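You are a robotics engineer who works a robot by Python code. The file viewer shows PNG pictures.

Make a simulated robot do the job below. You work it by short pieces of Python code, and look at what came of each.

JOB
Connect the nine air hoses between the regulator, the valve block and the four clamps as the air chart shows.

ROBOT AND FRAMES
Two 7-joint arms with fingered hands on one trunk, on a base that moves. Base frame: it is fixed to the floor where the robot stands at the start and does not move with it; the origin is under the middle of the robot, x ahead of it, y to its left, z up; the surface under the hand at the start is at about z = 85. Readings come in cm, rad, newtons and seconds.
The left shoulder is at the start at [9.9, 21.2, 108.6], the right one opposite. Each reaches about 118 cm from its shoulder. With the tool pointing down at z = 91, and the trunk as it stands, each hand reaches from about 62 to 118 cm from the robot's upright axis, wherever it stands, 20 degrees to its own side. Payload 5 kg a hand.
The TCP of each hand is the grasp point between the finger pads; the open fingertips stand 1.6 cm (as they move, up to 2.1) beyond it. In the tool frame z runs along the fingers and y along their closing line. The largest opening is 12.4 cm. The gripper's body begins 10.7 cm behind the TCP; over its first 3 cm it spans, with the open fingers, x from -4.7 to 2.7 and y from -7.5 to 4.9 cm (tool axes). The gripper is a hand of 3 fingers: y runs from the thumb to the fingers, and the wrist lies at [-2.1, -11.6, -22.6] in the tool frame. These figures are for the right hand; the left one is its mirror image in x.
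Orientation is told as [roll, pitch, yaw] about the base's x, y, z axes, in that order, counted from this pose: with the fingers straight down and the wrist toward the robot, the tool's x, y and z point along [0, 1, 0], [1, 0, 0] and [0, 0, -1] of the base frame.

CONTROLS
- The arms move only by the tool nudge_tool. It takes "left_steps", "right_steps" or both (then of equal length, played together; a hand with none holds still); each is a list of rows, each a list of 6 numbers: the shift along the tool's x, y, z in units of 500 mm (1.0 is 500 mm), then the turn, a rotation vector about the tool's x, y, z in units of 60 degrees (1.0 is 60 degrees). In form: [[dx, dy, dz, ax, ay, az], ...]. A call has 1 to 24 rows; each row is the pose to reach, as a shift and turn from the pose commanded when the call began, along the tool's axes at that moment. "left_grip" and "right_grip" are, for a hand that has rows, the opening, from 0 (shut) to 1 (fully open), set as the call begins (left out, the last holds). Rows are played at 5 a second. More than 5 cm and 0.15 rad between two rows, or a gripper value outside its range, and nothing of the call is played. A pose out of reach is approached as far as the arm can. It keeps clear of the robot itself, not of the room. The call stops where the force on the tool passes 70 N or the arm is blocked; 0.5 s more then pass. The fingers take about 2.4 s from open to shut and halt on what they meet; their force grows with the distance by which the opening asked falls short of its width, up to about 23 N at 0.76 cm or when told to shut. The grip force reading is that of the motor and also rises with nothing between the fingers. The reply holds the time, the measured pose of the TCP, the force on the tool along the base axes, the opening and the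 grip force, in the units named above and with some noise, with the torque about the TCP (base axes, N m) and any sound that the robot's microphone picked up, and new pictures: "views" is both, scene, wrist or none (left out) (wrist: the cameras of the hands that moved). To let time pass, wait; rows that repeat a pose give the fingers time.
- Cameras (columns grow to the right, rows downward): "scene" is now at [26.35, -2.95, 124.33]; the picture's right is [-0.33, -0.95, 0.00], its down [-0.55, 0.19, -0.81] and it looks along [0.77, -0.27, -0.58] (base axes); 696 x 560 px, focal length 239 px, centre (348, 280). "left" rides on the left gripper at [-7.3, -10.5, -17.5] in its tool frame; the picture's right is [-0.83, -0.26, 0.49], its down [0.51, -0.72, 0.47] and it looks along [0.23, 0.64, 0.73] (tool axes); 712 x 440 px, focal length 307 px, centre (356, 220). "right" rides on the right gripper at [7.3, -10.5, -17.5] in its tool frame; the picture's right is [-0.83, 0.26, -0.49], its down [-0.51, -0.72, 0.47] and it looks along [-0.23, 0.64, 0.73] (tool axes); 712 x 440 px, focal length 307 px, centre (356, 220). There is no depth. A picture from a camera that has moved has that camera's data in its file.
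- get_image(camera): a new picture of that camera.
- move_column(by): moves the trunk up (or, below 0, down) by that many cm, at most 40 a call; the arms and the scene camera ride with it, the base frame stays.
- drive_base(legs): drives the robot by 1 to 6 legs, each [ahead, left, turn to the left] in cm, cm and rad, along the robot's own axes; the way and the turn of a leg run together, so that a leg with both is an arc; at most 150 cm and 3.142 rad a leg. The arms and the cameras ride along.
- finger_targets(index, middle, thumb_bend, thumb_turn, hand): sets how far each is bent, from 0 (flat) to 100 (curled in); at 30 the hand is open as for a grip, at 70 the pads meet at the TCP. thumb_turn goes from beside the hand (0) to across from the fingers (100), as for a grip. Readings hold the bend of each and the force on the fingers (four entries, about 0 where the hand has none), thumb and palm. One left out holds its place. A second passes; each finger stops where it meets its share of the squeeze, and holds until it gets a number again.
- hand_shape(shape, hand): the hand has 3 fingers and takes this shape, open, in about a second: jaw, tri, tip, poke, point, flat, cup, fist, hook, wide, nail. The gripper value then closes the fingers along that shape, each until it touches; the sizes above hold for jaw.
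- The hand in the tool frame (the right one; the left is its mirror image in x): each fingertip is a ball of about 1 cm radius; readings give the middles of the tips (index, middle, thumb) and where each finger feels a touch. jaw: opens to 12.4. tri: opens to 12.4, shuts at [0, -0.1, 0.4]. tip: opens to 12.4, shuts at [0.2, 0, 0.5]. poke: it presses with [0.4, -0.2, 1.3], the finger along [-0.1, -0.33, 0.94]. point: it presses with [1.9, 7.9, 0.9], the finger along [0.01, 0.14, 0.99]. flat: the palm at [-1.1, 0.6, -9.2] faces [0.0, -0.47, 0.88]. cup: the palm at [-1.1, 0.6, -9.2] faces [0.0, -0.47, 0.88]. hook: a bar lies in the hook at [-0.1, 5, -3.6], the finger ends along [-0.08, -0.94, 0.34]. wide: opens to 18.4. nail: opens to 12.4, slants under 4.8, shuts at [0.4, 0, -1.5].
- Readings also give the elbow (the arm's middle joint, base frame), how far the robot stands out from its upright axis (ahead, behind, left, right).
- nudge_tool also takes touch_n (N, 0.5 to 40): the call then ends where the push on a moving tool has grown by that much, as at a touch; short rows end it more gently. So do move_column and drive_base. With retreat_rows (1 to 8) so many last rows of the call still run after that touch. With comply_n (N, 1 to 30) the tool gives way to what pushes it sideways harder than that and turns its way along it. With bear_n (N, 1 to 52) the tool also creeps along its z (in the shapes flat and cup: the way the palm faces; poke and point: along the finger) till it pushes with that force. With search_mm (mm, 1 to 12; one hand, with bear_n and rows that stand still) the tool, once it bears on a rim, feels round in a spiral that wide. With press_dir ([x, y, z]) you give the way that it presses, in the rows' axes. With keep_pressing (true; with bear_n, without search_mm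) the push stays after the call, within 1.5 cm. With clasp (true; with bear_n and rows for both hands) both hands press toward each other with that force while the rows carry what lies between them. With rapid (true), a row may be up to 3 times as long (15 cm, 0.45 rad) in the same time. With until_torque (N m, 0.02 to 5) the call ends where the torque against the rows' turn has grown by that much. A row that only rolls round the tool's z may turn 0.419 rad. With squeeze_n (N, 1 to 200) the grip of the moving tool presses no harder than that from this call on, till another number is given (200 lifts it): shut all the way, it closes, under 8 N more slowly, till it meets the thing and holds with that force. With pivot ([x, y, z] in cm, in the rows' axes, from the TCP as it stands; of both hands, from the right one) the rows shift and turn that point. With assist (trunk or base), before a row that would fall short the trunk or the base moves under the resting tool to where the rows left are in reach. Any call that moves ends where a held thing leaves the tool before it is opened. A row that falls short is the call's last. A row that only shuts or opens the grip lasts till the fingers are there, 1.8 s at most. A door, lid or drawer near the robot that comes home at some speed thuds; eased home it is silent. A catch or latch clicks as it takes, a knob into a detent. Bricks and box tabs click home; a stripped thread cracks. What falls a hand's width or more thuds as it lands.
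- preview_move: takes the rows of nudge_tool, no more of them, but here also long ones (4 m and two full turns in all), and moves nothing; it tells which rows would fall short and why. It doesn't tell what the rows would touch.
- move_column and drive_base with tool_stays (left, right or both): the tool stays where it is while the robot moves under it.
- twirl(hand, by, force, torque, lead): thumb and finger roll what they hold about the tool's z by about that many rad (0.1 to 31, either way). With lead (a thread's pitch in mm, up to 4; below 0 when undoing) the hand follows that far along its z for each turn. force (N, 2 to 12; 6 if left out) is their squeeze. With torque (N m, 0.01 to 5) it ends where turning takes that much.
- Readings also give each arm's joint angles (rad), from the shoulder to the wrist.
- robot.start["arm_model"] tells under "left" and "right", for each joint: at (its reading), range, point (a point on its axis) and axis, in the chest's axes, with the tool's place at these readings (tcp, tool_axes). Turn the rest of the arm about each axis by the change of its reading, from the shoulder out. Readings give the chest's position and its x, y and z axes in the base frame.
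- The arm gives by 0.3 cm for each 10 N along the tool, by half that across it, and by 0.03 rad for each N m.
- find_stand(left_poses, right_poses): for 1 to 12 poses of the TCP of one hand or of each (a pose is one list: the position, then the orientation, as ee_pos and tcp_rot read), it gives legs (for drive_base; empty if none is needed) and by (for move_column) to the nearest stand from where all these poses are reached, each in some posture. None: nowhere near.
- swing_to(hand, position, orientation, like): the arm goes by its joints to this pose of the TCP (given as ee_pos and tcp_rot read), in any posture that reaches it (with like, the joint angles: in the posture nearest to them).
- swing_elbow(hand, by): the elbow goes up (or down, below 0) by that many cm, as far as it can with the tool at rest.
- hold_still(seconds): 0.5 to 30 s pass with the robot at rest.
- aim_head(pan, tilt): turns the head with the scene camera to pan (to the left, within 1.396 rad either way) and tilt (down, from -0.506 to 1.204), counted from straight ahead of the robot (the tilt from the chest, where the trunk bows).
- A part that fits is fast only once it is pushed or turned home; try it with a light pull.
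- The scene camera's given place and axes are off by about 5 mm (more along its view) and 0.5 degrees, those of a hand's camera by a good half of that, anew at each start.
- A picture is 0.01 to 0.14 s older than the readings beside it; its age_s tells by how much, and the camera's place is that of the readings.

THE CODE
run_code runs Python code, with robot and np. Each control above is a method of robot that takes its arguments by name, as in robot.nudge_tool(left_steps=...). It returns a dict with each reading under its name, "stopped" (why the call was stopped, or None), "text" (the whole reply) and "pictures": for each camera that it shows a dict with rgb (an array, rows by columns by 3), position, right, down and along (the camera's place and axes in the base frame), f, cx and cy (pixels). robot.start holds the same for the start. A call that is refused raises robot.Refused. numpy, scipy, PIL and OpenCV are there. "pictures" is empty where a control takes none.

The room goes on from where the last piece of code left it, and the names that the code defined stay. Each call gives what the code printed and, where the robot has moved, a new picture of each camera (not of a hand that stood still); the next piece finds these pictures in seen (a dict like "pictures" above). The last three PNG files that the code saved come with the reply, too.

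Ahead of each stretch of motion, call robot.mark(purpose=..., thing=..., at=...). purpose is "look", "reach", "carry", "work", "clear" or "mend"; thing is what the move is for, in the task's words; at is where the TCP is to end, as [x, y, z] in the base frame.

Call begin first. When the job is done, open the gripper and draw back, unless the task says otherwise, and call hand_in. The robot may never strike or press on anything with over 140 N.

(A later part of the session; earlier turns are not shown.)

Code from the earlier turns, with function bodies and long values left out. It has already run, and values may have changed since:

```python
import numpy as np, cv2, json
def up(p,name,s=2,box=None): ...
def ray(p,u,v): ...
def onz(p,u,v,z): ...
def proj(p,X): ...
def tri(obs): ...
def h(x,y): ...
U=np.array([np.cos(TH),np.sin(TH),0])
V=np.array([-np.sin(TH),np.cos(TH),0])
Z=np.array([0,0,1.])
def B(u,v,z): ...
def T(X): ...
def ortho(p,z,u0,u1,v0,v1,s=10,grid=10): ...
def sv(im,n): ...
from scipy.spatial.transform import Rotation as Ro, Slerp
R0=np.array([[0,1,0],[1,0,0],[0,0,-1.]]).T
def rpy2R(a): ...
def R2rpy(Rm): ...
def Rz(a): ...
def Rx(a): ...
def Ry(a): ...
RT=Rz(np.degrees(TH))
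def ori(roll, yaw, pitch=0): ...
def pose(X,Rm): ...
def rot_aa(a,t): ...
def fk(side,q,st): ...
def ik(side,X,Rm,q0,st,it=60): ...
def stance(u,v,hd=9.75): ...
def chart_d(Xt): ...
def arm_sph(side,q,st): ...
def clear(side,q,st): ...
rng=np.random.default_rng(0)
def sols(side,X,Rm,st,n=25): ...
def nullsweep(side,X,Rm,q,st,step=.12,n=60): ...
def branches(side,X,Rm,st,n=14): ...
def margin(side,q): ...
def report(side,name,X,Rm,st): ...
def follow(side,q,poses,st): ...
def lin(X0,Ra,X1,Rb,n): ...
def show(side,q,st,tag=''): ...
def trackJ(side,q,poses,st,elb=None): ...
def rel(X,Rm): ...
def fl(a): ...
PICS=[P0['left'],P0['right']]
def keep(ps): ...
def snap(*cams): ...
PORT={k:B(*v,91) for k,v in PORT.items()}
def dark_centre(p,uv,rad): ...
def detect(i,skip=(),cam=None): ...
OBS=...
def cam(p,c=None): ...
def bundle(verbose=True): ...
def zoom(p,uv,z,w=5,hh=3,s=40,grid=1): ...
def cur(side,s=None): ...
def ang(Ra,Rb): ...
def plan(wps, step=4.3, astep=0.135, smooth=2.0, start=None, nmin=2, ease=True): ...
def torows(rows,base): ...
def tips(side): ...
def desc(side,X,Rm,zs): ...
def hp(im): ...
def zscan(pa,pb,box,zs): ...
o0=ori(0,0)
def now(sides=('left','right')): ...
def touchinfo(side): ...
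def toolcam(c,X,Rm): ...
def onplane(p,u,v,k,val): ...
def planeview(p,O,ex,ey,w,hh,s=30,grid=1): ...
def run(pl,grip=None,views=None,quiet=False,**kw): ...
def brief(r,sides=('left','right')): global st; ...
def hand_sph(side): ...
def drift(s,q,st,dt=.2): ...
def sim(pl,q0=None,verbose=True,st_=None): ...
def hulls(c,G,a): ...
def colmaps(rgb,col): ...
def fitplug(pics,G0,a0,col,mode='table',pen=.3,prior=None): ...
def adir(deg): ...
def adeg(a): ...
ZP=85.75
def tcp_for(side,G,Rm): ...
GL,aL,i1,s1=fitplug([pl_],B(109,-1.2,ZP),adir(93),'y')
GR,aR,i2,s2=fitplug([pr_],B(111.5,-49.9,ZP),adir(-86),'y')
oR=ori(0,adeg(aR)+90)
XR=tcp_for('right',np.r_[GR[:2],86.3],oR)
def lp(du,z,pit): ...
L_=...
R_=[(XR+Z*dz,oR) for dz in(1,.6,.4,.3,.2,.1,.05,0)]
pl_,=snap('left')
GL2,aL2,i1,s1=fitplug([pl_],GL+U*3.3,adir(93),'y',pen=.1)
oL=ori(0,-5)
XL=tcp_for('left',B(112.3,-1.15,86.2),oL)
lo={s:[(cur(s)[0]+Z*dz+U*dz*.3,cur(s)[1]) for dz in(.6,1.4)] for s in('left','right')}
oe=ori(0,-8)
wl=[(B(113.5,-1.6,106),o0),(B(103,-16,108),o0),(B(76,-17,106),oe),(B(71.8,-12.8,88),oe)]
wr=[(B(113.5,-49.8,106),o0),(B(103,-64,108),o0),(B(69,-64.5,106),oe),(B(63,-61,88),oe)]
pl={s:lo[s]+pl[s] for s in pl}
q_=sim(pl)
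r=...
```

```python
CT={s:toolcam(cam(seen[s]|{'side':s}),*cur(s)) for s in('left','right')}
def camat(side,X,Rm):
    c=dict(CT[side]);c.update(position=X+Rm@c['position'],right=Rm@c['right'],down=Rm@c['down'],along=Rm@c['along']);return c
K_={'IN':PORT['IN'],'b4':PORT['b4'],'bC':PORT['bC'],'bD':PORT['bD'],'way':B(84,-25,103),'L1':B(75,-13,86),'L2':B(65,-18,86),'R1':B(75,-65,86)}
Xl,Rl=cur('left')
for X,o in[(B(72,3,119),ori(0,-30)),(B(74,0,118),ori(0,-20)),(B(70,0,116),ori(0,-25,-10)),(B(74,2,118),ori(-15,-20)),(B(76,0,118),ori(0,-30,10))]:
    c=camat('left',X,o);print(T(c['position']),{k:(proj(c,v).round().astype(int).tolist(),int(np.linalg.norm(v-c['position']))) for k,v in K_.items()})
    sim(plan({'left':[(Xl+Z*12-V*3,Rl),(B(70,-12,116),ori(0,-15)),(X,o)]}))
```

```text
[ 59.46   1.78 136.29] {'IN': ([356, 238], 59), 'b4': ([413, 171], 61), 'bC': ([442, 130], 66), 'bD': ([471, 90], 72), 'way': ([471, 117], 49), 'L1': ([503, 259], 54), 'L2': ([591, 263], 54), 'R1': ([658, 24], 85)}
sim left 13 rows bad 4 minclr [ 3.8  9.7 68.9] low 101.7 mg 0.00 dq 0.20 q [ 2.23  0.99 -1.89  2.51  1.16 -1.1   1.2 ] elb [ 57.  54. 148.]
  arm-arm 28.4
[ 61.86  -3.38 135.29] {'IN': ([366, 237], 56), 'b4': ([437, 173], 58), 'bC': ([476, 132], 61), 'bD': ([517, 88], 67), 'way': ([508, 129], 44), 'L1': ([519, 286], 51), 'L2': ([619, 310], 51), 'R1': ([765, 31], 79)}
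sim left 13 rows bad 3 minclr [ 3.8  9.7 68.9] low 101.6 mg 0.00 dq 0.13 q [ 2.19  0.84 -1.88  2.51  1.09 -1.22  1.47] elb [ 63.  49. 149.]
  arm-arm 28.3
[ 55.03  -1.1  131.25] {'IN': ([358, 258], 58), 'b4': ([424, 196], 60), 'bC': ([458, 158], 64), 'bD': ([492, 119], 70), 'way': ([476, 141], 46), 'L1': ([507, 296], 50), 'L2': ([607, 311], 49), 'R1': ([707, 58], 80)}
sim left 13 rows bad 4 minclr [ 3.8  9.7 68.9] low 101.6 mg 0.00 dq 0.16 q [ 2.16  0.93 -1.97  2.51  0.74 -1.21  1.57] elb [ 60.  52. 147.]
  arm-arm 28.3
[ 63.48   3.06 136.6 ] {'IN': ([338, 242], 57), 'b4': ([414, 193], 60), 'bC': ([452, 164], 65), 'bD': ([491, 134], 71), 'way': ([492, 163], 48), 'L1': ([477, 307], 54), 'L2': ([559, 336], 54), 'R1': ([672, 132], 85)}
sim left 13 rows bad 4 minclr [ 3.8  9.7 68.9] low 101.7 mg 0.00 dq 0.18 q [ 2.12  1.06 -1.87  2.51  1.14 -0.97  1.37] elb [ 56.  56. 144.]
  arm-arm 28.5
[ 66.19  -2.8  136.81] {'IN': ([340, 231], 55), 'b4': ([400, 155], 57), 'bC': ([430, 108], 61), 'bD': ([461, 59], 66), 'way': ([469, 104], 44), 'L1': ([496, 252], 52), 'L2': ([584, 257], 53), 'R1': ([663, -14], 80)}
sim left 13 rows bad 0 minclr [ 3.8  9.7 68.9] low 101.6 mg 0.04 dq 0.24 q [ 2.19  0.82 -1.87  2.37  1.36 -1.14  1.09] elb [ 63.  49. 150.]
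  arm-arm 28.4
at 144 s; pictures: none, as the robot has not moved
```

```python
def free_px(side,px):
    x,y=px[...,0],px[...,1]
    if side=='right': x=711-x
    occ=((x<300)&(y>115))|((x<365)&(y>150))|((x<390)&(y>280))
    return (x>15)&(x<700)&(y>12)&(y<428)&~occ
tp=np.array([PORT[k]+Z*dz for k in('OUT','yA','bA','yB','bB','IN','b4','yD') for dz in(0,6)]+[B(98,12,112),B(98,-20,112)])
best=[]
for i in range(30000):
    o=ori(rng.uniform(-70,10),rng.uniform(-100,0),rng.uniform(-30,30));X=B(rng.uniform(90,122),rng.uniform(25,55),rng.uniform(100,125))
    c=camat('left',X,o);w=(tp-c['position'])@c['along']
    if (w<5).any() or not free_px('left',proj(c,tp)).all(): continue
    H=hand_sph('left');Ct=T(X+H[:,:3]@o.T)
    if (chart_d(Ct)-H[:,3]).min()<6 or Ct[:,0].max()>126: continue
    dd=np.linalg.norm(np.maximum(np.abs(Ct-[97,10,103])-[7,24,13],0),axis=1)-H[:,3]
    if dd.min()<4: continue
    best.append((np.linalg.norm(PORT['IN']-c['position']),X,o))
best.sort(key=lambda b:b[0]);print(len(best))
for d,X,o in best[:8]:
    c=camat('left',X,o);print('%.0f'%d,T(X),np.degrees(Ro.from_matrix(RT.T@o@R0.T).as_euler('xyz')).round(),'cam',T(c['position']).round(),proj(c,tp[[0,10,14]]).round().tolist())
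    sim(plan({'left':[(Xl+Z*14-V*3,Rl),(B(88,-14,118),ori(0,-10)),(B(105,20,120),ori(-15,-25)),(X,o)]}))
```

```text
3579
50 [112.47  26.86 100.07] [-29. -15. -60.] cam [107.  41. 116.] [[570.0, 414.0], [509.0, 193.0], [479.0, 115.0]]
sim left 26 rows bad 1 minclr [ 3.8  5.9 68.6] low 101.7 mg 0.20 dq 0.35 q [ 1.51  0.47 -1.43  0.26  2.49 -1.59 -1.27] elb [ 74.  34. 125.]
  arm-arm 29.3
52 [111.29  27.36 102.12] [-57.  28. -60.] cam [119.  34. 121.] [[400.0, 366.0], [464.0, 171.0], [498.0, 42.0]]
sim left 27 rows bad 3 minclr [ 3.8  9.7 68.6] low 101.7 mg 0.00 dq 0.41 q [ 1.59  0.29 -1.17  0.03  1.79 -2.   -0.64] elb [ 77.  27. 130.]
  arm-arm 29.3
52 [109.67  26.29 103.29] [-12. -10. -96.] cam [107.  40. 120.] [[526.0, 309.0], [392.0, 166.0], [327.0, 108.0]]
sim left 30 rows bad 0 minclr [ 3.8  9.7 68.6] low 101.7 mg 0.20 dq 0.23 q [ 1.6   0.47 -1.52  0.4   2.32 -1.76 -1.67] elb [ 75.  34. 129.]
  arm-arm 29.3
52 [110.9   26.41 102.95] [ -0. -28. -94.] cam [105.  44. 114.] [[605.0, 317.0], [451.0, 190.0], [397.0, 154.0]]
sim left 30 rows bad 0 minclr [ 3.8  7.  68.6] low 101.7 mg 0.20 dq 0.25 q [ 1.49  0.58 -1.33  0.49  2.49 -1.64 -1.79] elb [ 71.  39. 125.]
  arm-arm 29.3
52 [112.34  25.55 102.22] [-39.  -8. -74.] cam [114.  39. 119.] [[509.0, 396.0], [434.0, 198.0], [395.0, 114.0]]
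sim left 28 rows bad 3 minclr [ 3.8  9.7 68.6] low 101.7 mg 0.04 dq 0.46 q [ 1.56  0.32 -0.96  0.08  1.85 -1.96 -1.24] elb [ 77.  28. 129.]
  arm-arm 29.3
52 [110.37  26.75 101.53] [-26. -13. -86.] cam [110.  41. 117.] [[515.0, 341.0], [407.0, 180.0], [356.0, 115.0]]
sim left 29 rows bad 3 minclr [ 3.8  9.3 68.6] low 101.7 mg 0.00 dq 0.61 q [ 1.55  0.35 -1.14  0.13  2.03 -1.94 -1.52] elb [ 76.  29. 128.]
  arm-arm 29.3
52 [111.17  26.54 102.84] [-50.   8. -64.] cam [115.  37. 121.] [[436.0, 399.0], [441.0, 195.0], [437.0, 90.0]]
sim left 27 rows bad 3 minclr [ 3.8  7.9 68.6] low 101.7 mg 0.11 dq 0.32 q [ 1.48  0.48 -1.04  0.43  1.96 -1.9  -0.71] elb [ 73.  35. 126.]
  arm-arm 29.3
53 [111.81  26.47 107.98] [ -0. -25. -81.] cam [102.  42. 119.] [[653.0, 385.0], [507.0, 191.0], [451.0, 129.0]]
sim left 28 rows bad 0 minclr [ 3.8  9.7 68.6] low 101.7 mg 0.20 dq 0.25 q [ 1.51  0.76 -1.34  0.85  2.48 -1.33 -1.52] elb [ 67.  47. 128.]
  arm-arm 29.3
at 144 s; pictures: none, as the robot has not moved
```

```python
Xl,Rl=cur('left');Xr,Rr_=cur('right')
robot.mark(purpose="clear", thing="yellow hose behind the board", at=fl(Xl+Z*6))
r=run({'left':[(Xl+Z*.15,Rl)]*4,'right':[(Xr-Z*.5,Rr_)]+[(Xr-Z*.65,Rr_)]*3},grip={'left':.2,'right':.2},quiet=True)
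Xl,Rl=cur('left');Xr,Rr_=cur('right')
GK=B(86.8,-62.3,ZP);oA=ori(-45,1)
wl=[(Xl+Z*6-V*1,Rl),(B(80,-15,99),ori(35,0))]
wr=[(Xr+Z*6,Rr_),(tcp_for('right',GK+Z*7,oA),oA)]
pl=plan({'left':wl,'right':wr},step=3.5,smooth=2);q_=sim(pl)
sim(plan({'left':[(tcp_for('left',B(85,-13.8,86.3),ori(45,0)),ori(45,0))],'right':[(tcp_for('right',GK+Z*.5,oA),oA)]},step=1,start={s:pl[s][-1] for s in pl}),q_)
```

```text
sim left 11 rows bad 0 minclr [ 3.6  9.6 58.8] low 101.8 mg 0.21 dq 0.10 q [ 1.9  -0.04 -2.07  1.9   1.1  -1.8   1.78] elb [ 78.  11. 141.]
sim right 11 rows bad 0 minclr [39.  39.8 12.4] low 97.0 mg 0.25 dq 0.10 q [ 1.75  1.31 -2.18  1.97  0.21 -1.19  0.99] elb [ 46. -72. 134.]
  arm-arm 12.5
sim left 17 rows bad 0 minclr [10.1  2.5 58.8] low 90.5 mg 0.21 dq 0.02 q [ 1.68 -0.11 -2.23  1.6   0.94 -1.78  1.63] elb [ 78.   8. 130.]
sim right 17 rows bad 0 minclr [39.  39.7 14.8] low 90.5 mg 0.39 dq 0.01 q [ 1.58  1.24 -2.12  1.88  0.13 -1.17  1.09] elb [ 48. -71. 131.]
  arm-arm 12.0
at 146 s; pictures: scene, right, left
```

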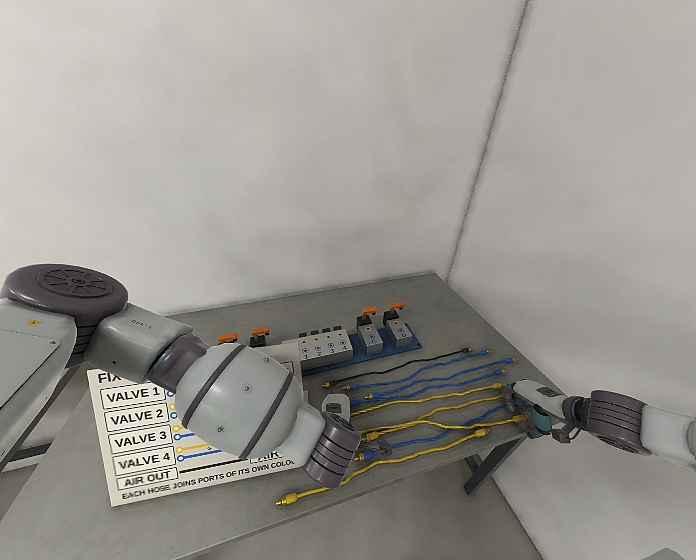

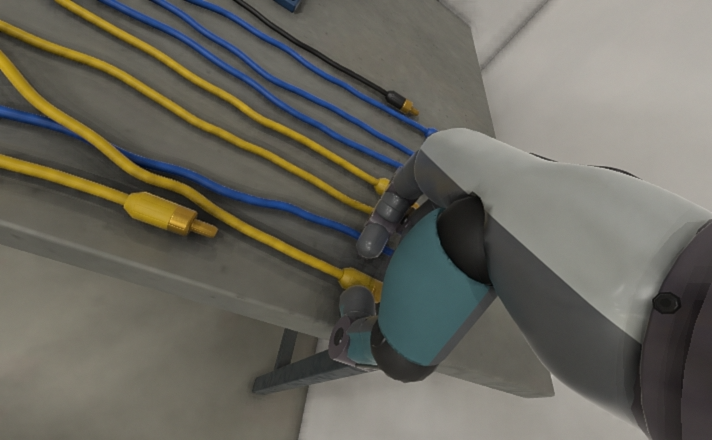

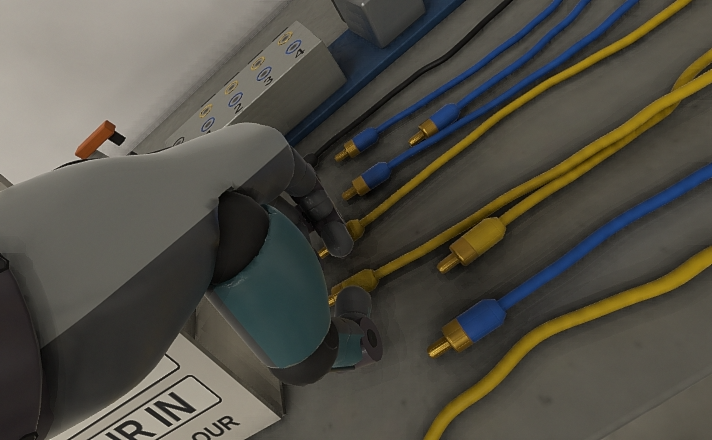

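```python
robot.mark(purpose="reach", thing="black hose", at=fl(wr[-1][0]))
r=run(pl)
pl_,pr_=snap('left','right')
GL,aL,i1,s1=fitplug([pl_],B(86.3,-13.3,ZP),adir(90),'k');GR,aR,i2,s2=fitplug([pr_],GK,adir(-89),'k');print(T(GL),adeg(aL),s1,T(GR),adeg(aR),s2);sv(np.hstack([i1,i2]),'a.png')
```

```text
l t=148.3 tcp [ 79.82 -14.91  99.08] F [ 0.4 -0.3  0.7] gap 2.61 grip 0.0 q [ 1.88 -0.03 -2.05  1.91  1.08 -1.83  1.77] clr [10.3 12.2 58.7]
r t=148.3 tcp [ 86.87 -63.85  91.93] F [-0.2 -0.2  0.2] gap 2.48 grip 0.0 q [ 1.69  1.32 -2.1   1.97  0.21 -1.2   0.96] clr [39.  39.8 14.7]
pic 33 left
pic 34 right
[ 86.07 -13.86  85.75] 95.73933138159018 2.91947340965271 [ 86.77 -62.38  85.75] -88.88162313513689 2.998476028442383
at 148 s; pictures: scene, right, left, a.png
```

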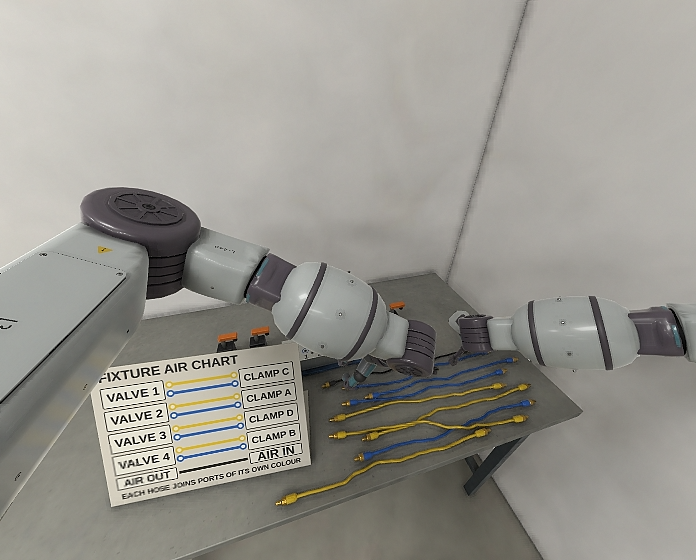

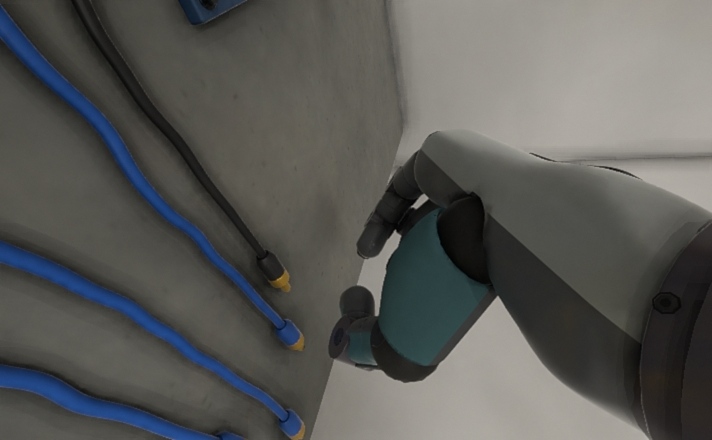

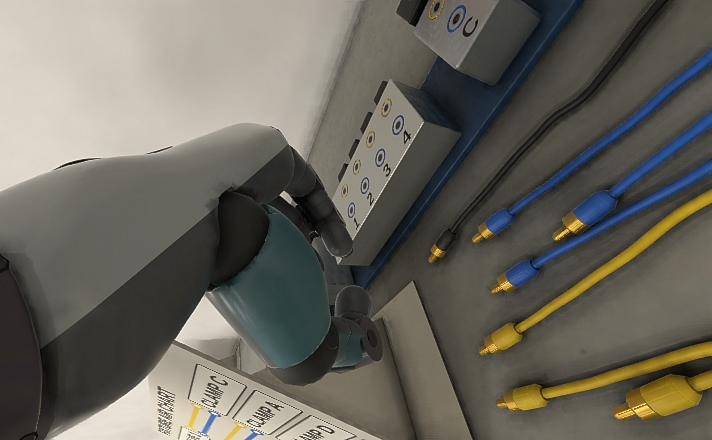

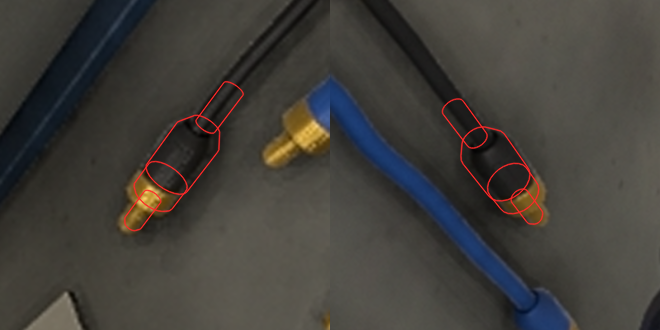

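```python
def addobs(idx,tol=4):
    for i in idx:
        c=cam(PICS[i]);o=[x for x in detect(i,cam=cam) if np.linalg.norm(x[2]-proj(c,PORT[x[1]]))<tol and (c['position']-PORT[x[1]])[2]/np.linalg.norm(c['position']-PORT[x[1]])>.4 and np.linalg.norm(c['position']-PORT[x[1]])>14]
        OBS.extend(o);print(i,[(n,np.round(u-proj(c,PORT[n]),1).tolist()) for _,n,u in o])
addobs([21,22,23,26,30,33]);bundle()
oA=ori(-45,5);G0=GR+V*.35
def rp(du,z): return (tcp_for('right',np.r_[(G0+U*du)[:2],z],oA),oA)
```

```text
21 [('y1', [2.4, -0.7]), ('y2', [2.4, -0.7]), ('y3', [2.2, -0.8]), ('y4', [2.1, -0.7]), ('b2', [2.4, -1.1]), ('b3', [2.3, -1.0]), ('b4', [2.2, -1.2]), ('yC', [2.0, -0.8]), ('bC', [1.8, -1.3])]
22 [('yD', [3.4, 0.8])]
23 [('y4', [0.9, 1.0]), ('b4', [1.0, 1.0]), ('yC', [0.4, 1.5]), ('bC', [0.6, 1.5])]
26 [('yC', [-0.9, 0.1]), ('yD', [-0.1, 0.3]), ('bD', [0.0, 0.5])]
30 [('y1', [0.5, -1.1]), ('y2', [-0.2, -0.9]), ('y3', [-1.2, -0.8])]
33 [('y1', [1.7, -0.8]), ('y2', [1.9, -0.8]), ('y3', [1.9, -0.8]), ('y4', [2.0, -0.7]), ('b1', [1.9, -0.9]), ('b2', [2.0, -0.8]), ('b3', [2.0, -0.8]), ('b4', [2.3, -0.8]), ('bC', [2.8, -0.7])]
cost 47.18281465449862 90
left [ 0.12 -0.    0.43] [-0.11 -0.06 -0.25] sd [0.08 0.11 0.09] [0.06 0.05 0.04]
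right [ 0.11 -0.03 -0.07] [0.09 0.1  0.09] sd [0.1  0.12 0.1 ] [0.06 0.08 0.05]
y1 [100.04  -7.05  91.14] [0.12 0.07 0.06]
y2 [100.1  -11.24  91.13] [0.12 0.07 0.06]
y3 [100.17 -15.43  91.13] [0.12 0.07 0.06]
y4 [100.22 -19.64  91.14] [0.12 0.07 0.06]
b1 [96.24 -7.11 91.13] [0.12 0.07 0.06]
b2 [ 96.3  -11.31  91.13] [0.12 0.07 0.06]
b3 [ 96.36 -15.5   91.14] [0.12 0.07 0.06]
b4 [ 96.42 -19.7   91.14] [0.12 0.07 0.06]
yC [100.36 -29.91  91.14] [0.13 0.07 0.06]
bC [ 96.56 -29.97  91.14] [0.13 0.07 0.06]
yD [100.53 -40.92  91.13] [0.13 0.08 0.06]
bD [ 96.72 -40.97  91.13] [0.13 0.07 0.06]
yA [99.7  18.01 91.13] [0.13 0.08 0.06]
bA [95.89 17.96 91.13] [0.12 0.08 0.06]
yB [99.83  8.03 91.14] [0.12 0.07 0.06]
bB [96.02  7.96 91.13] [0.13 0.08 0.06]
OUT [97.64 27.99 91.21] [0.12 0.08 0.09]
IN [98.07 -2.38 91.13] [0.12 0.07 0.06]
per-pic [0.04 0.02 0.02 0.04 0.16 0.1 ]
at 148 s; pictures: none, as the robot has not moved
```

```python
GR,aR,i2,s2=fitplug([pr_],GK,adir(-89),'k');G0=GR+V*.35
robot.mark(purpose="reach", thing="black hose", at=fl(rp(2,86.3)[0]))
R_=[rp(.3,91),rp(.3,89.3),rp(.3,87.9),rp(.3,87.15),rp(.9,87.05),rp(1.6,87),rp(2.1,86.8),rp(2.1,86.5),rp(1.9,86.3),rp(1.9,86.2)]
r=run({'right':R_},touch_n=4);tips('right')
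pr_,=snap('right');up(pr_,'a.png',6,(280,190,430,340))
```

```text
r t=152.4 tcp [ 88.79 -63.31  85.43] F [ 0.1 -0.1 -0.4] gap 2.55 grip 0.0 q [ 1.61  1.23 -2.15  1.85  0.11 -1.1   1.06] clr [39.8 40.1 16.2]
right tips [ 0.55  2.28 -1.47] [ 0.24 -2.38 -1.72] world [ 90.93 -61.68  86.06] [ 86.3  -62.14  86.48] ff [0.0, 0.0, 0.1, 0.1, 0.0, 0.0]
pic 35 right
at 152 s; pictures: scene, right, a.png
```

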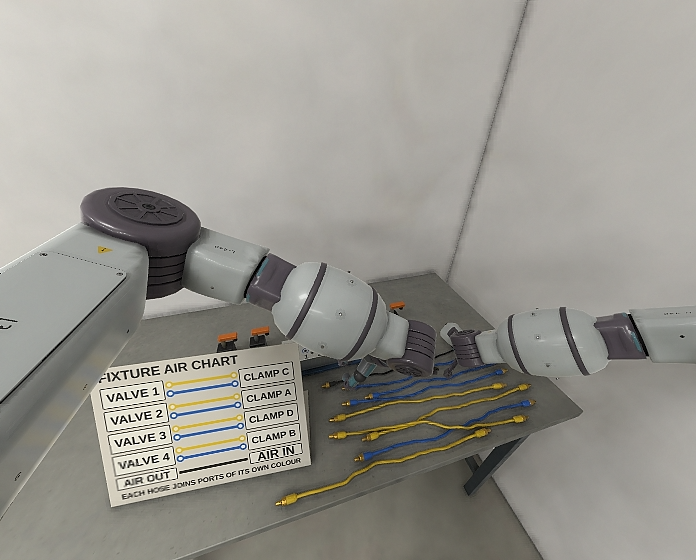

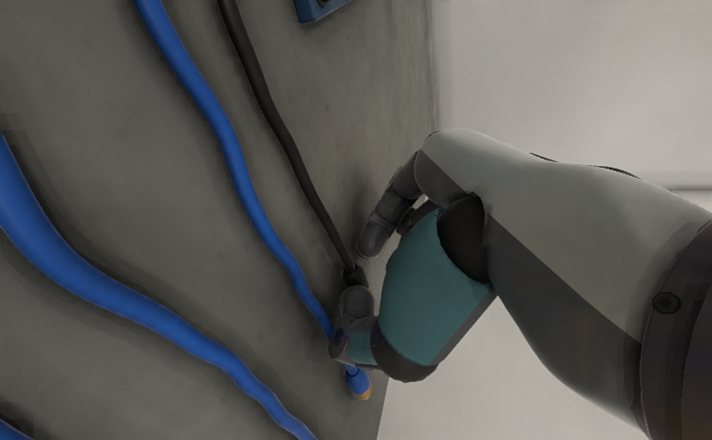

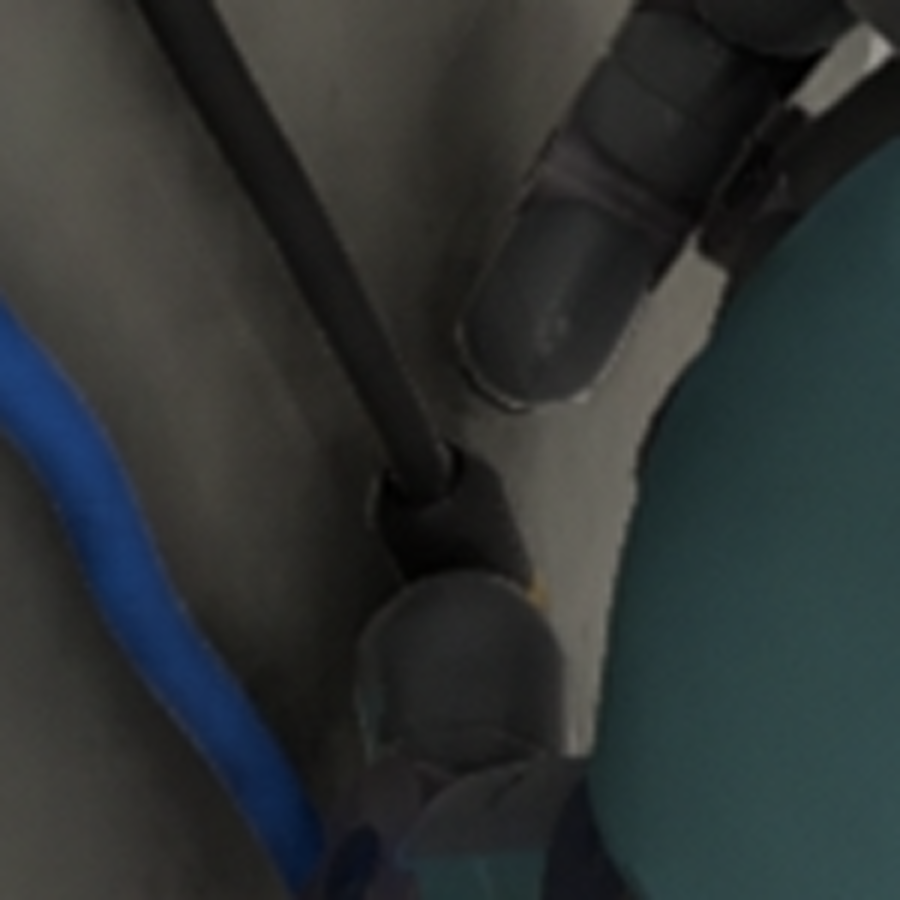

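```python
def tooldir(side,d): return fl(cur(side)[1].T@np.asarray(d,float))
oA=ori(-45,4,-6)
r=run(plan({'right':[rp(1.6,86.15)]},step=1,smooth=1),quiet=True)
r=run({'right':[cur('right')]*5},grip={'right':0},bear_n=3,squeeze_n=5,press_dir=tooldir('right',-Z));tips('right')
pr_,=snap('right');up(pr_,'a.png',6,(280,190,430,340));K0=pr_;K0pose=cur('right')
```

```text
> ['right_mean force: [0.0, -0.98, 2.36]', 'right_touch: [[0.46, 0.45, -1.09], -, [0.38, -1.05, -1.38]]']
r t=155.5 tcp [ 88.63 -63.11  85.38] F [ 0.2 -0.6  2.5] gap 0.77 grip 4.8 q [ 1.56  1.24 -2.13  1.87 -0.02 -1.13  1.2 ] clr [39.6 40.1 16. ]
right tips [ 0.57  1.18 -1.43] [ 0.17 -1.87 -1.67] world [ 89.63 -61.63  86.13] [ 86.57 -61.96  86.23] ff [4.6, 0.0, 0.0, 0.1, 4.1, 0.0]
pic 36 right
at 156 s; pictures: scene, right, a.png
```

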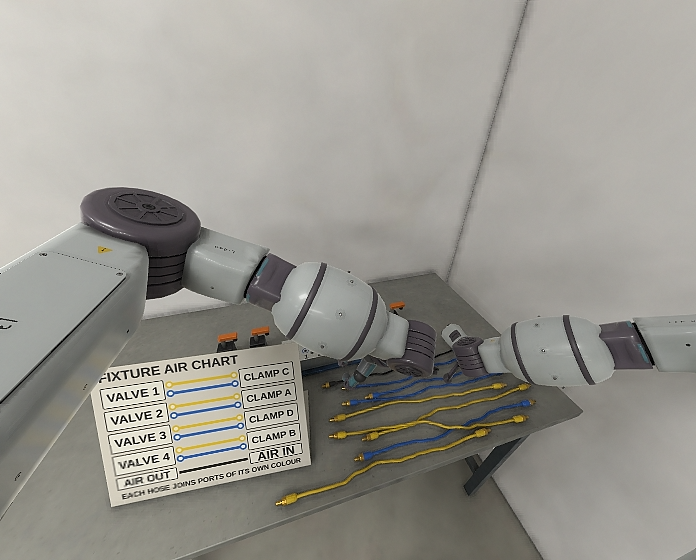

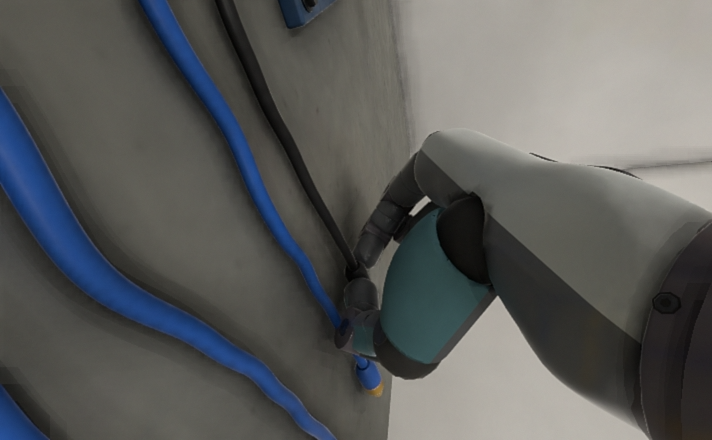

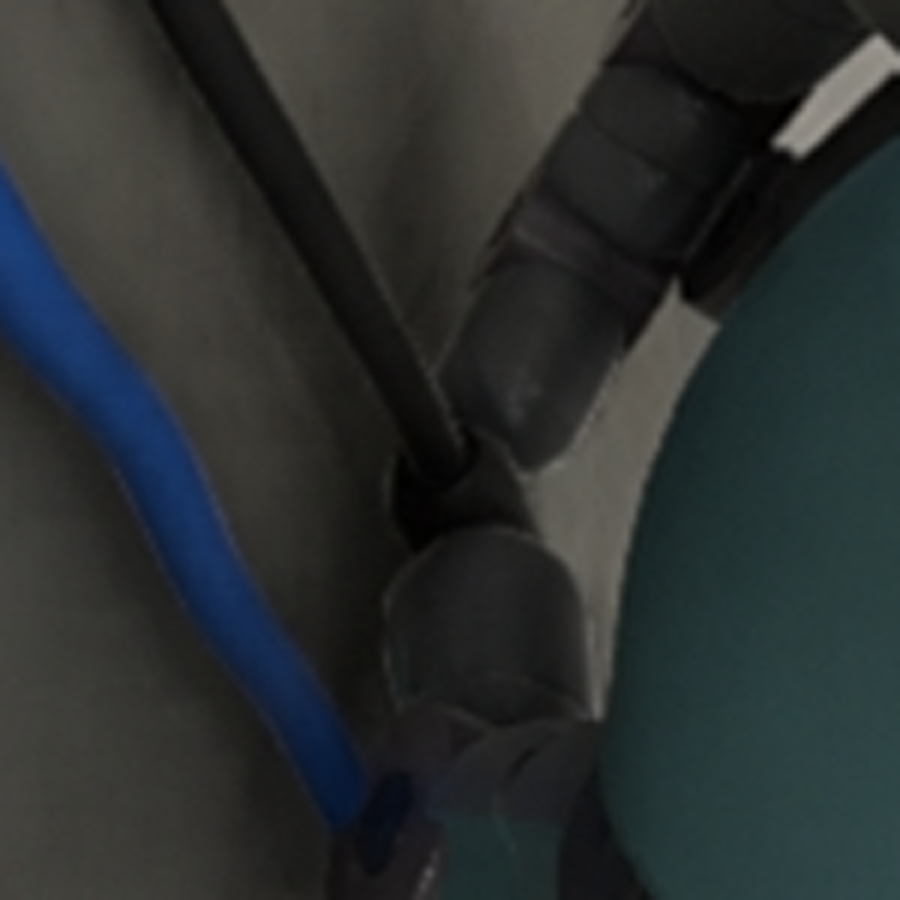

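```python
Xr,Rr_=cur('right')
robot.mark(purpose="carry", thing="black hose", at=fl(Xr+Z*3))
r=run({'right':[(Xr+Z*dz,Rr_) for dz in(.4,.9,1.4)]});tips('right')
if not r['stopped']:
    r=run({'right':[(Xr+Z*dz,Rr_) for dz in np.linspace(1.6,3,8)]},grip={'right':0},squeeze_n=10);tips('right')
pr_,=snap('right');up(pr_,'a.png',6,(280,190,430,340))
```

```text
> ['right_touch: [[0.5, 0.41, -1.16], -, [0.41, -1.11, -1.32]]']
r t=156.6 tcp [ 88.76 -63.23  86.72] F [-0.1  0.6  0.4] gap 0.76 grip 5.2 q [ 1.58  1.26 -2.12  1.89 -0.01 -1.13  1.18] clr [39.5 40.1 15.7]
right tips [ 0.57  1.18 -1.43] [ 0.17 -1.87 -1.67] world [ 89.76 -61.74  87.47] [ 86.7  -62.08  87.57] ff [4.0, 0.0, 0.1, 0.1, 3.8, 0.0]
  > ['right_touch: [[0.25, 0.42, -0.9], -, [0.16, -1.01, -0.93]]']
r t=158.3 tcp [ 88.63 -63.04  88.3 ] F [-0.3 -0.   0.3] gap 0.59 grip 10.0 q [ 1.59  1.28 -2.1   1.92  0.01 -1.14  1.14] clr [39.2 39.9 15.4]
right tips [ 0.55  1.08 -1.44] [ 0.17 -1.82 -1.55] world [ 89.53 -61.57  89.06] [ 86.63 -61.97  89.07] ff [9.4, 0.1, 0.0, 0.0, 9.0, 0.1]
pic 37 right
at 158 s; pictures: scene, right, a.png
```

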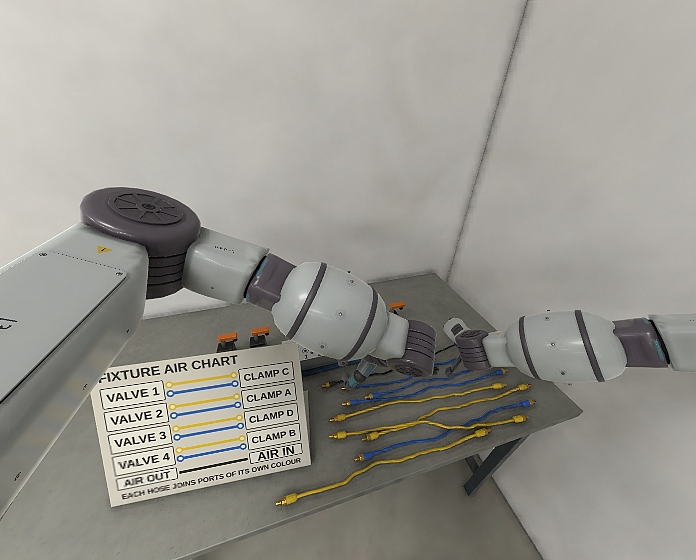

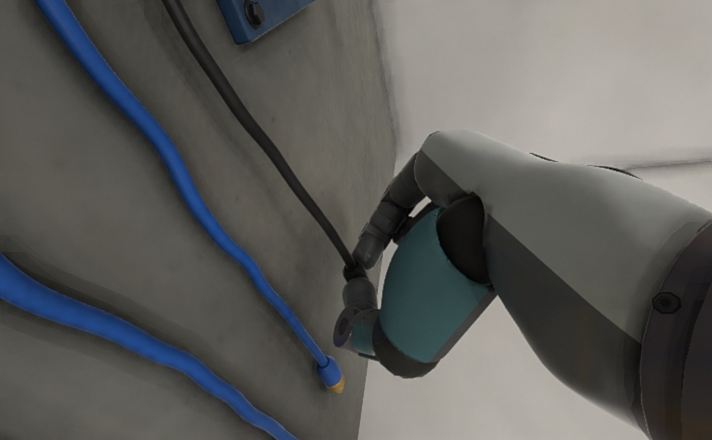

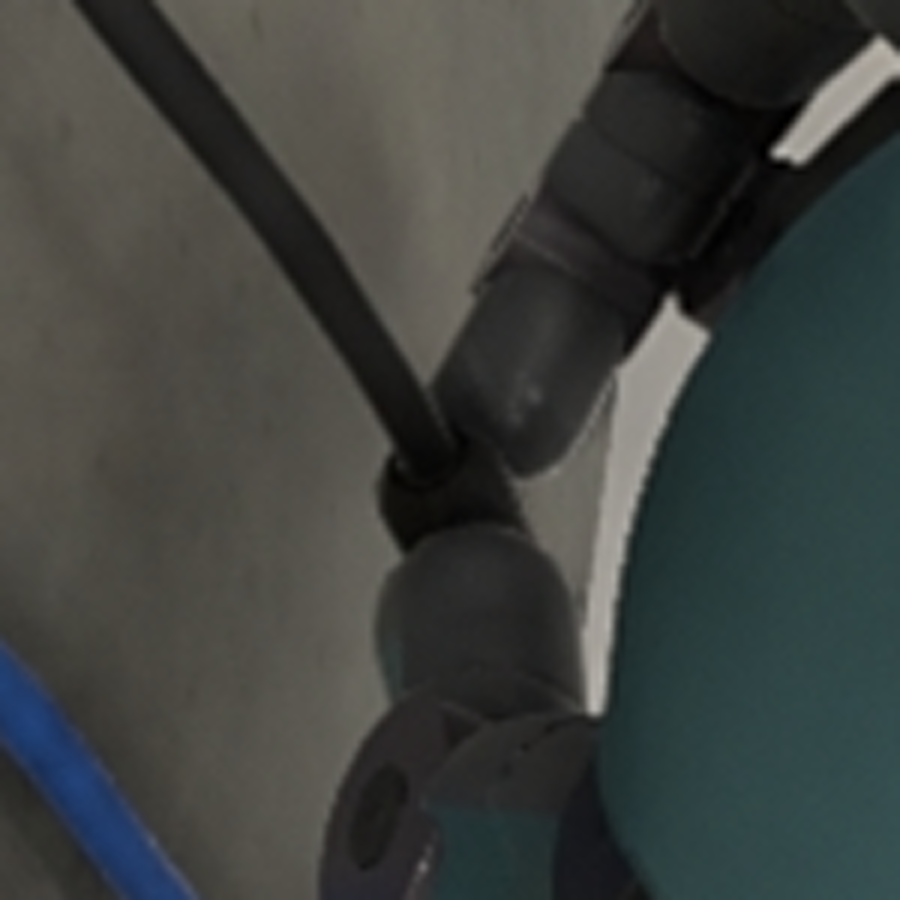

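```python
c5=cam(PICS[5]);c31=cam(PICS[31]);c4=cam(PICS[4])
print('valve front',T(onz(c5,*h(75,626),91.1)),T(onz(c5,*h(436,768),91.1)),'A corners',[T(onz(c4,*h(*p),91.1)).round(1).tolist() for p in[(1103,525),(1187,481),(1306,600),(1210,648)]],'reg',[T(onz(c4,*h(*p),91.1)).round(1).tolist() for p in[(980,596),(1055,565),(1126,662),(1045,703)]])
print('leverD',[T(onz(c31,*p,96.2)).round(1).tolist() for p in[(127,302),(160,266),(263,321),(243,358)]],'body',[T(onz(c31,*p,92)).round(1).tolist() for p in[(89,332),(180,372),(146,270)]])
BOX=[((92.6,102.4),(-22.4,.3),91.15),((102.3,104.8),(-21.5,-5.2),90.3)]
for k in 'ABCD':
    y=T(PORT['y'+k]);BOX+=[((y[0]-7.4,y[0]+2.3),(y[1]-3.1,y[1]+3.1),91.15),((y[0]+2.3,y[0]+6.8),(y[1]-2.2,y[1]+2.2),92.3),((y[0]+3.2,y[0]+5.8),(y[1]-5.4,y[1]+1.3),96.4)]
BOX+=[((91.5,101),(25.3,30.6),91.2),((91,105),(-48,34),86),((60,135),(-80,50),84.9)]
BLO=np.array([[b[0][0],b[1][0],80] for b in BOX]);BHI=np.array([[b[0][1],b[1][1],b[2]] for b in BOX])
def hand_clear(side,X,Rm,skip_tips=True):
    H=hand_sph(side);C=T(X+H[:,:3]@Rm.T);d=np.linalg.norm(np.maximum(np.maximum(BLO[None]-C[:,None],C[:,None]-BHI[None]),0),axis=2)-H[:,3:4]
    if skip_tips: d[[0,8]]=9
    i=np.unravel_index(d.argmin(),d.shape);return round(float(d.min()),1),int(i[0]),int(i[1])
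pl_,=snap('left');GL,aL,i1,s1=fitplug([pl_],B(86.2,-13.6,ZP),adir(92),'k');print(T(GL),adeg(aL),s1);sv(i1,'a.png')
yl=adeg(aL)-90;G0L=GL-aL*.35
def lp(du,z,pit): o=ori(45,yl,pit);return (tcp_for('left',np.r_[(G0L+U*du)[:2],z],o),o)
for a in[(-.3,90,-12),(-.3,87,-12),(-1.2,86.2,-6)]: print(hand_clear('left',*lp(*a)))
pl=plan({'left':[lp(-.4,92,-12),lp(-.3,88,-12)]},step=2.5);q_=sim(pl);sim({'left':[lp(-1.2,86.2,-6)]*15},q_)
```

```text
valve front [92.73 -0.1  91.1 ] [ 92.97 -21.99  91.1 ] A corners [[101.5, 21.1, 91.1], [101.7, 15.2, 91.1], [92.7, 15.1, 91.1], [92.3, 20.8, 91.1]] reg [[100.7, 30.6, 91.1], [100.4, 25.2, 91.1], [93.3, 25.2, 91.1], [93.0, 30.6, 91.1]]
leverD [[103.9, -40.2, 96.2], [105.7, -40.2, 96.2], [105.8, -45.4, 96.2], [104.0, -45.4, 96.2]] body [[102.9, -38.9, 92.0], [103.0, -43.5, 92.0], [106.6, -38.9, 92.0]]
pic 38 left
[ 85.96 -13.74  85.75] 91.98887804630245 2.67621111869812
(1.6, 2, 0)
(0.8, 2, 0)
(0.9, 9, 16)
sim left 8 rows bad 0 minclr [10.1  4.  58.8] low 89.9 mg 0.11 dq 0.06 q [ 1.69 -0.16 -2.28  1.61  0.89 -1.89  1.8 ] elb [ 77.   6. 130.]
  arm-arm 11.3
sim left 15 rows bad 0 minclr [13.5  2.5 59.2] low 89.3 mg 0.12 dq 0.07 q [ 1.62 -0.11 -2.2   1.59  0.85 -1.89  1.69] elb [ 77.   8. 127.]
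  arm-arm 11.6
at 158 s; pictures: a.png
```

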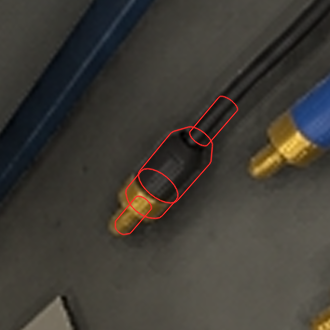

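```python
G0L=B(86.15,-13.65,ZP)-adir(91)*.35;yl=2
robot.mark(purpose="reach", thing="black hose", at=fl(lp(-1,86.2,-6)[0]))
pl=plan({'left':[lp(-.4,92,-12),lp(-.3,88,-12)]},step=2.5);r=run(pl)
r=run({'left':[lp(-.3,87.2,-12),lp(-.4,86.7,-11),lp(-.9,86.5,-9),lp(-1.3,86.3,-7),lp(-1.1,86.15,-6),lp(-.9,86.1,-6)]},touch_n=4);tips('left')
pl_,=snap('left');up(pl_,'a.png',6,(280,190,430,340))
```

```text
l t=160.4 tcp [ 86.21 -12.67  87.31] F [0.9 0.8 0.6] gap 2.61 grip 0.2 q [ 1.57 -0.06 -2.13  1.61  0.68 -2.    1.67] clr [13.3  1.8 59.4]
STOPPED: stopped in row 6 (left hand): the force on the tool changed by as much as was asked; the commanded pose now lies on the row's line, as far along as the tool got
  > ['left_touch: [-, -, [-1.0, -1.6, -0.58]]']
l t=162.5 tcp [ 85.36 -12.61  85.45] F [-1.2 -0.1  3. ] gap 2.61 grip 0.0 q [ 1.5  -0.03 -2.06  1.58  0.67 -1.99  1.57] clr [13.6  0.8 59.4]
left tips [-0.42  2.29 -1.53] [-0.24 -2.35 -1.55] world [ 87.61 -13.9   86.46] [ 82.97 -13.97  86.13] ff [0.0, 0.0, 0.0, 0.1, 3.0, 0.0]
pic 39 left
at 163 s; pictures: scene, left, a.png
```

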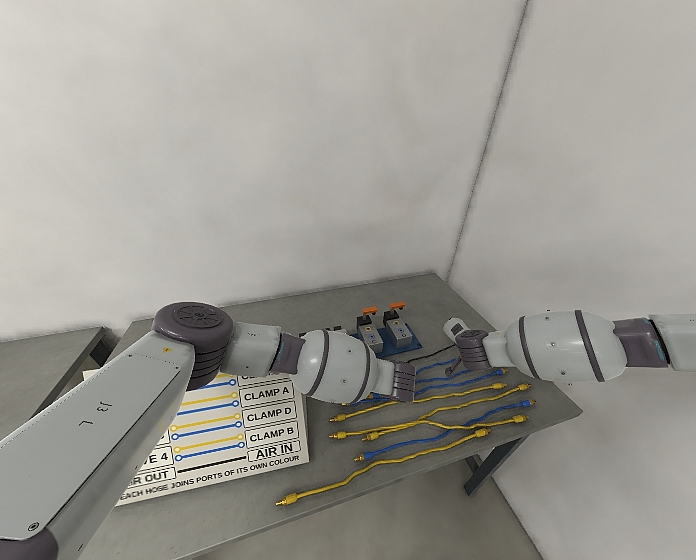

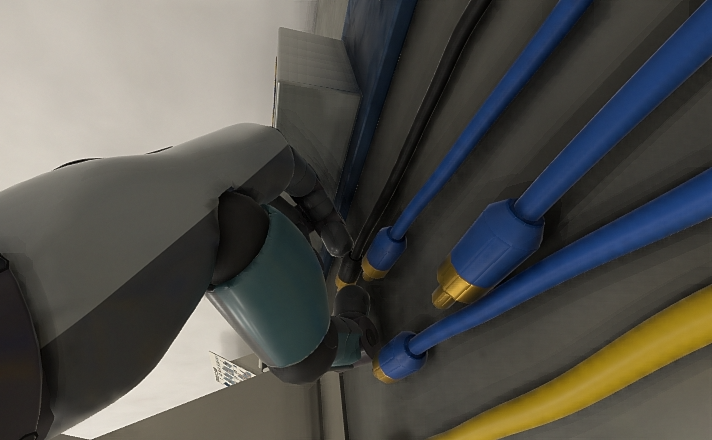

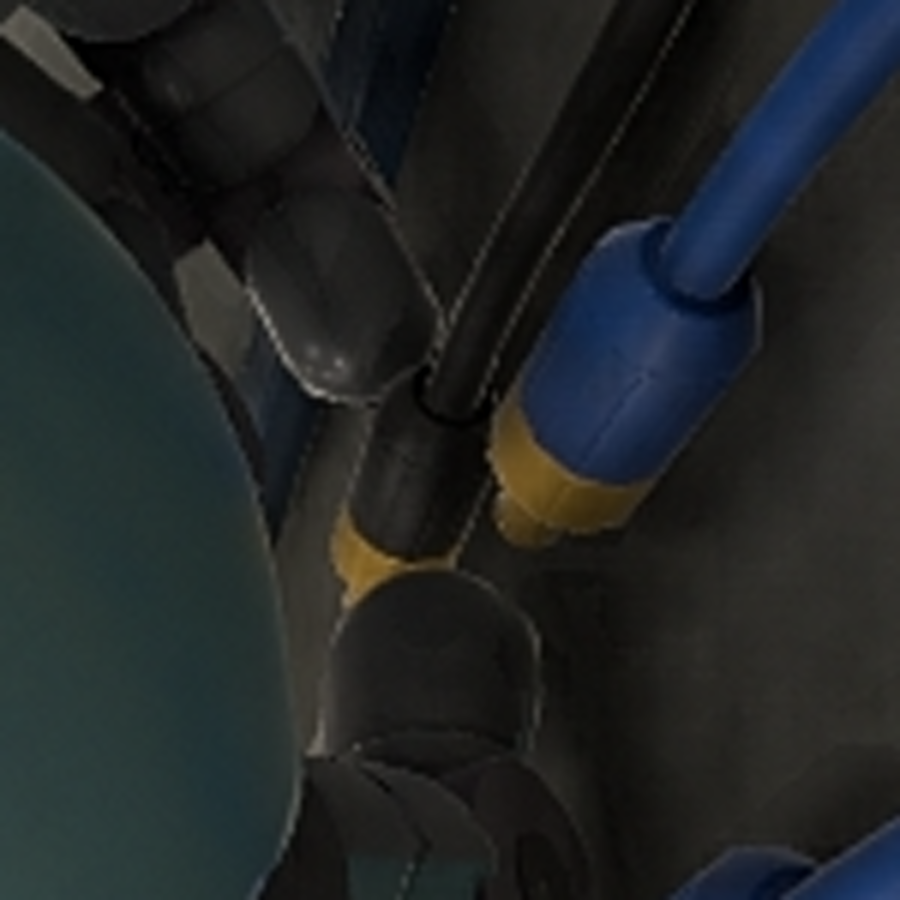

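```python
r=robot.swing_elbow(hand='left',by=10);brief(r,['left'])
r=run({'left':[lp(-.7,86.25,-4),lp(-.6,86.15,-2)]},quiet=True)
r=run({'left':[cur('left')]*5},grip={'left':0},bear_n=3,squeeze_n=5,press_dir=tooldir('left',-Z));tips('left');tips('right')
pl_,s_=snap('left','scene');up(pl_,'a.png',6,(280,190,430,340));KL0=pl_;KL0pose=cur('left')
def chartshift(s_):
    g=lambda p:cv2.cvtColor(p['rgb'],cv2.COLOR_RGB2GRAY).astype(np.float32)
    a=g(SREF)[455:500,150:305];b=g(s_)[449:506,144:311];cc=cv2.matchTemplate(b,a,cv2.TM_CCOEFF_NORMED);i=np.unravel_index(cc.argmax(),cc.shape);return i[1]-6,i[0]-6,round(float(cc.max()),2)
```

```text
> ['left_touch: [-, -, [-0.93, -1.78, -0.66]]']
l t=163.9 tcp [ 85.36 -12.56  85.46] F [0.1 0.9 5.6] gap 2.58 grip 0.0 q [ 1.74 -0.2  -2.34  1.59  1.02 -1.75  1.78] clr [13.6  4.4 59.3]
  > ['left_mean force: [1.21, 0.54, 3.86]', 'left_touch: [[-0.68, 0.48, -1.02], -, [-0.38, -0.93, -1.3]]']
l t=166.5 tcp [ 85.72 -12.63  85.41] F [0.9 0.9 2.8] gap 0.86 grip 4.9 q [ 1.71 -0.15 -2.28  1.57  1.   -1.76  1.7 ] clr [13.8  3.2 59.4]
left tips [-0.57  1.33 -1.45] [-0.31 -1.67 -1.7 ] world [ 87.08 -14.01  86.08] [ 84.07 -14.11  86.33] ff [6.4, 0.1, 0.1, 0.0, 4.4, 0.0]
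right tips [ 0.55  1.08 -1.44] [ 0.12 -1.7  -1.62] world [ 89.52 -61.57  89.01] [ 86.72 -61.94  89.13] ff [10.0, 0.0, 0.0, 0.0, 9.5, 0.1]
pic 40 left
at 166 s; pictures: scene, left, a.png
```

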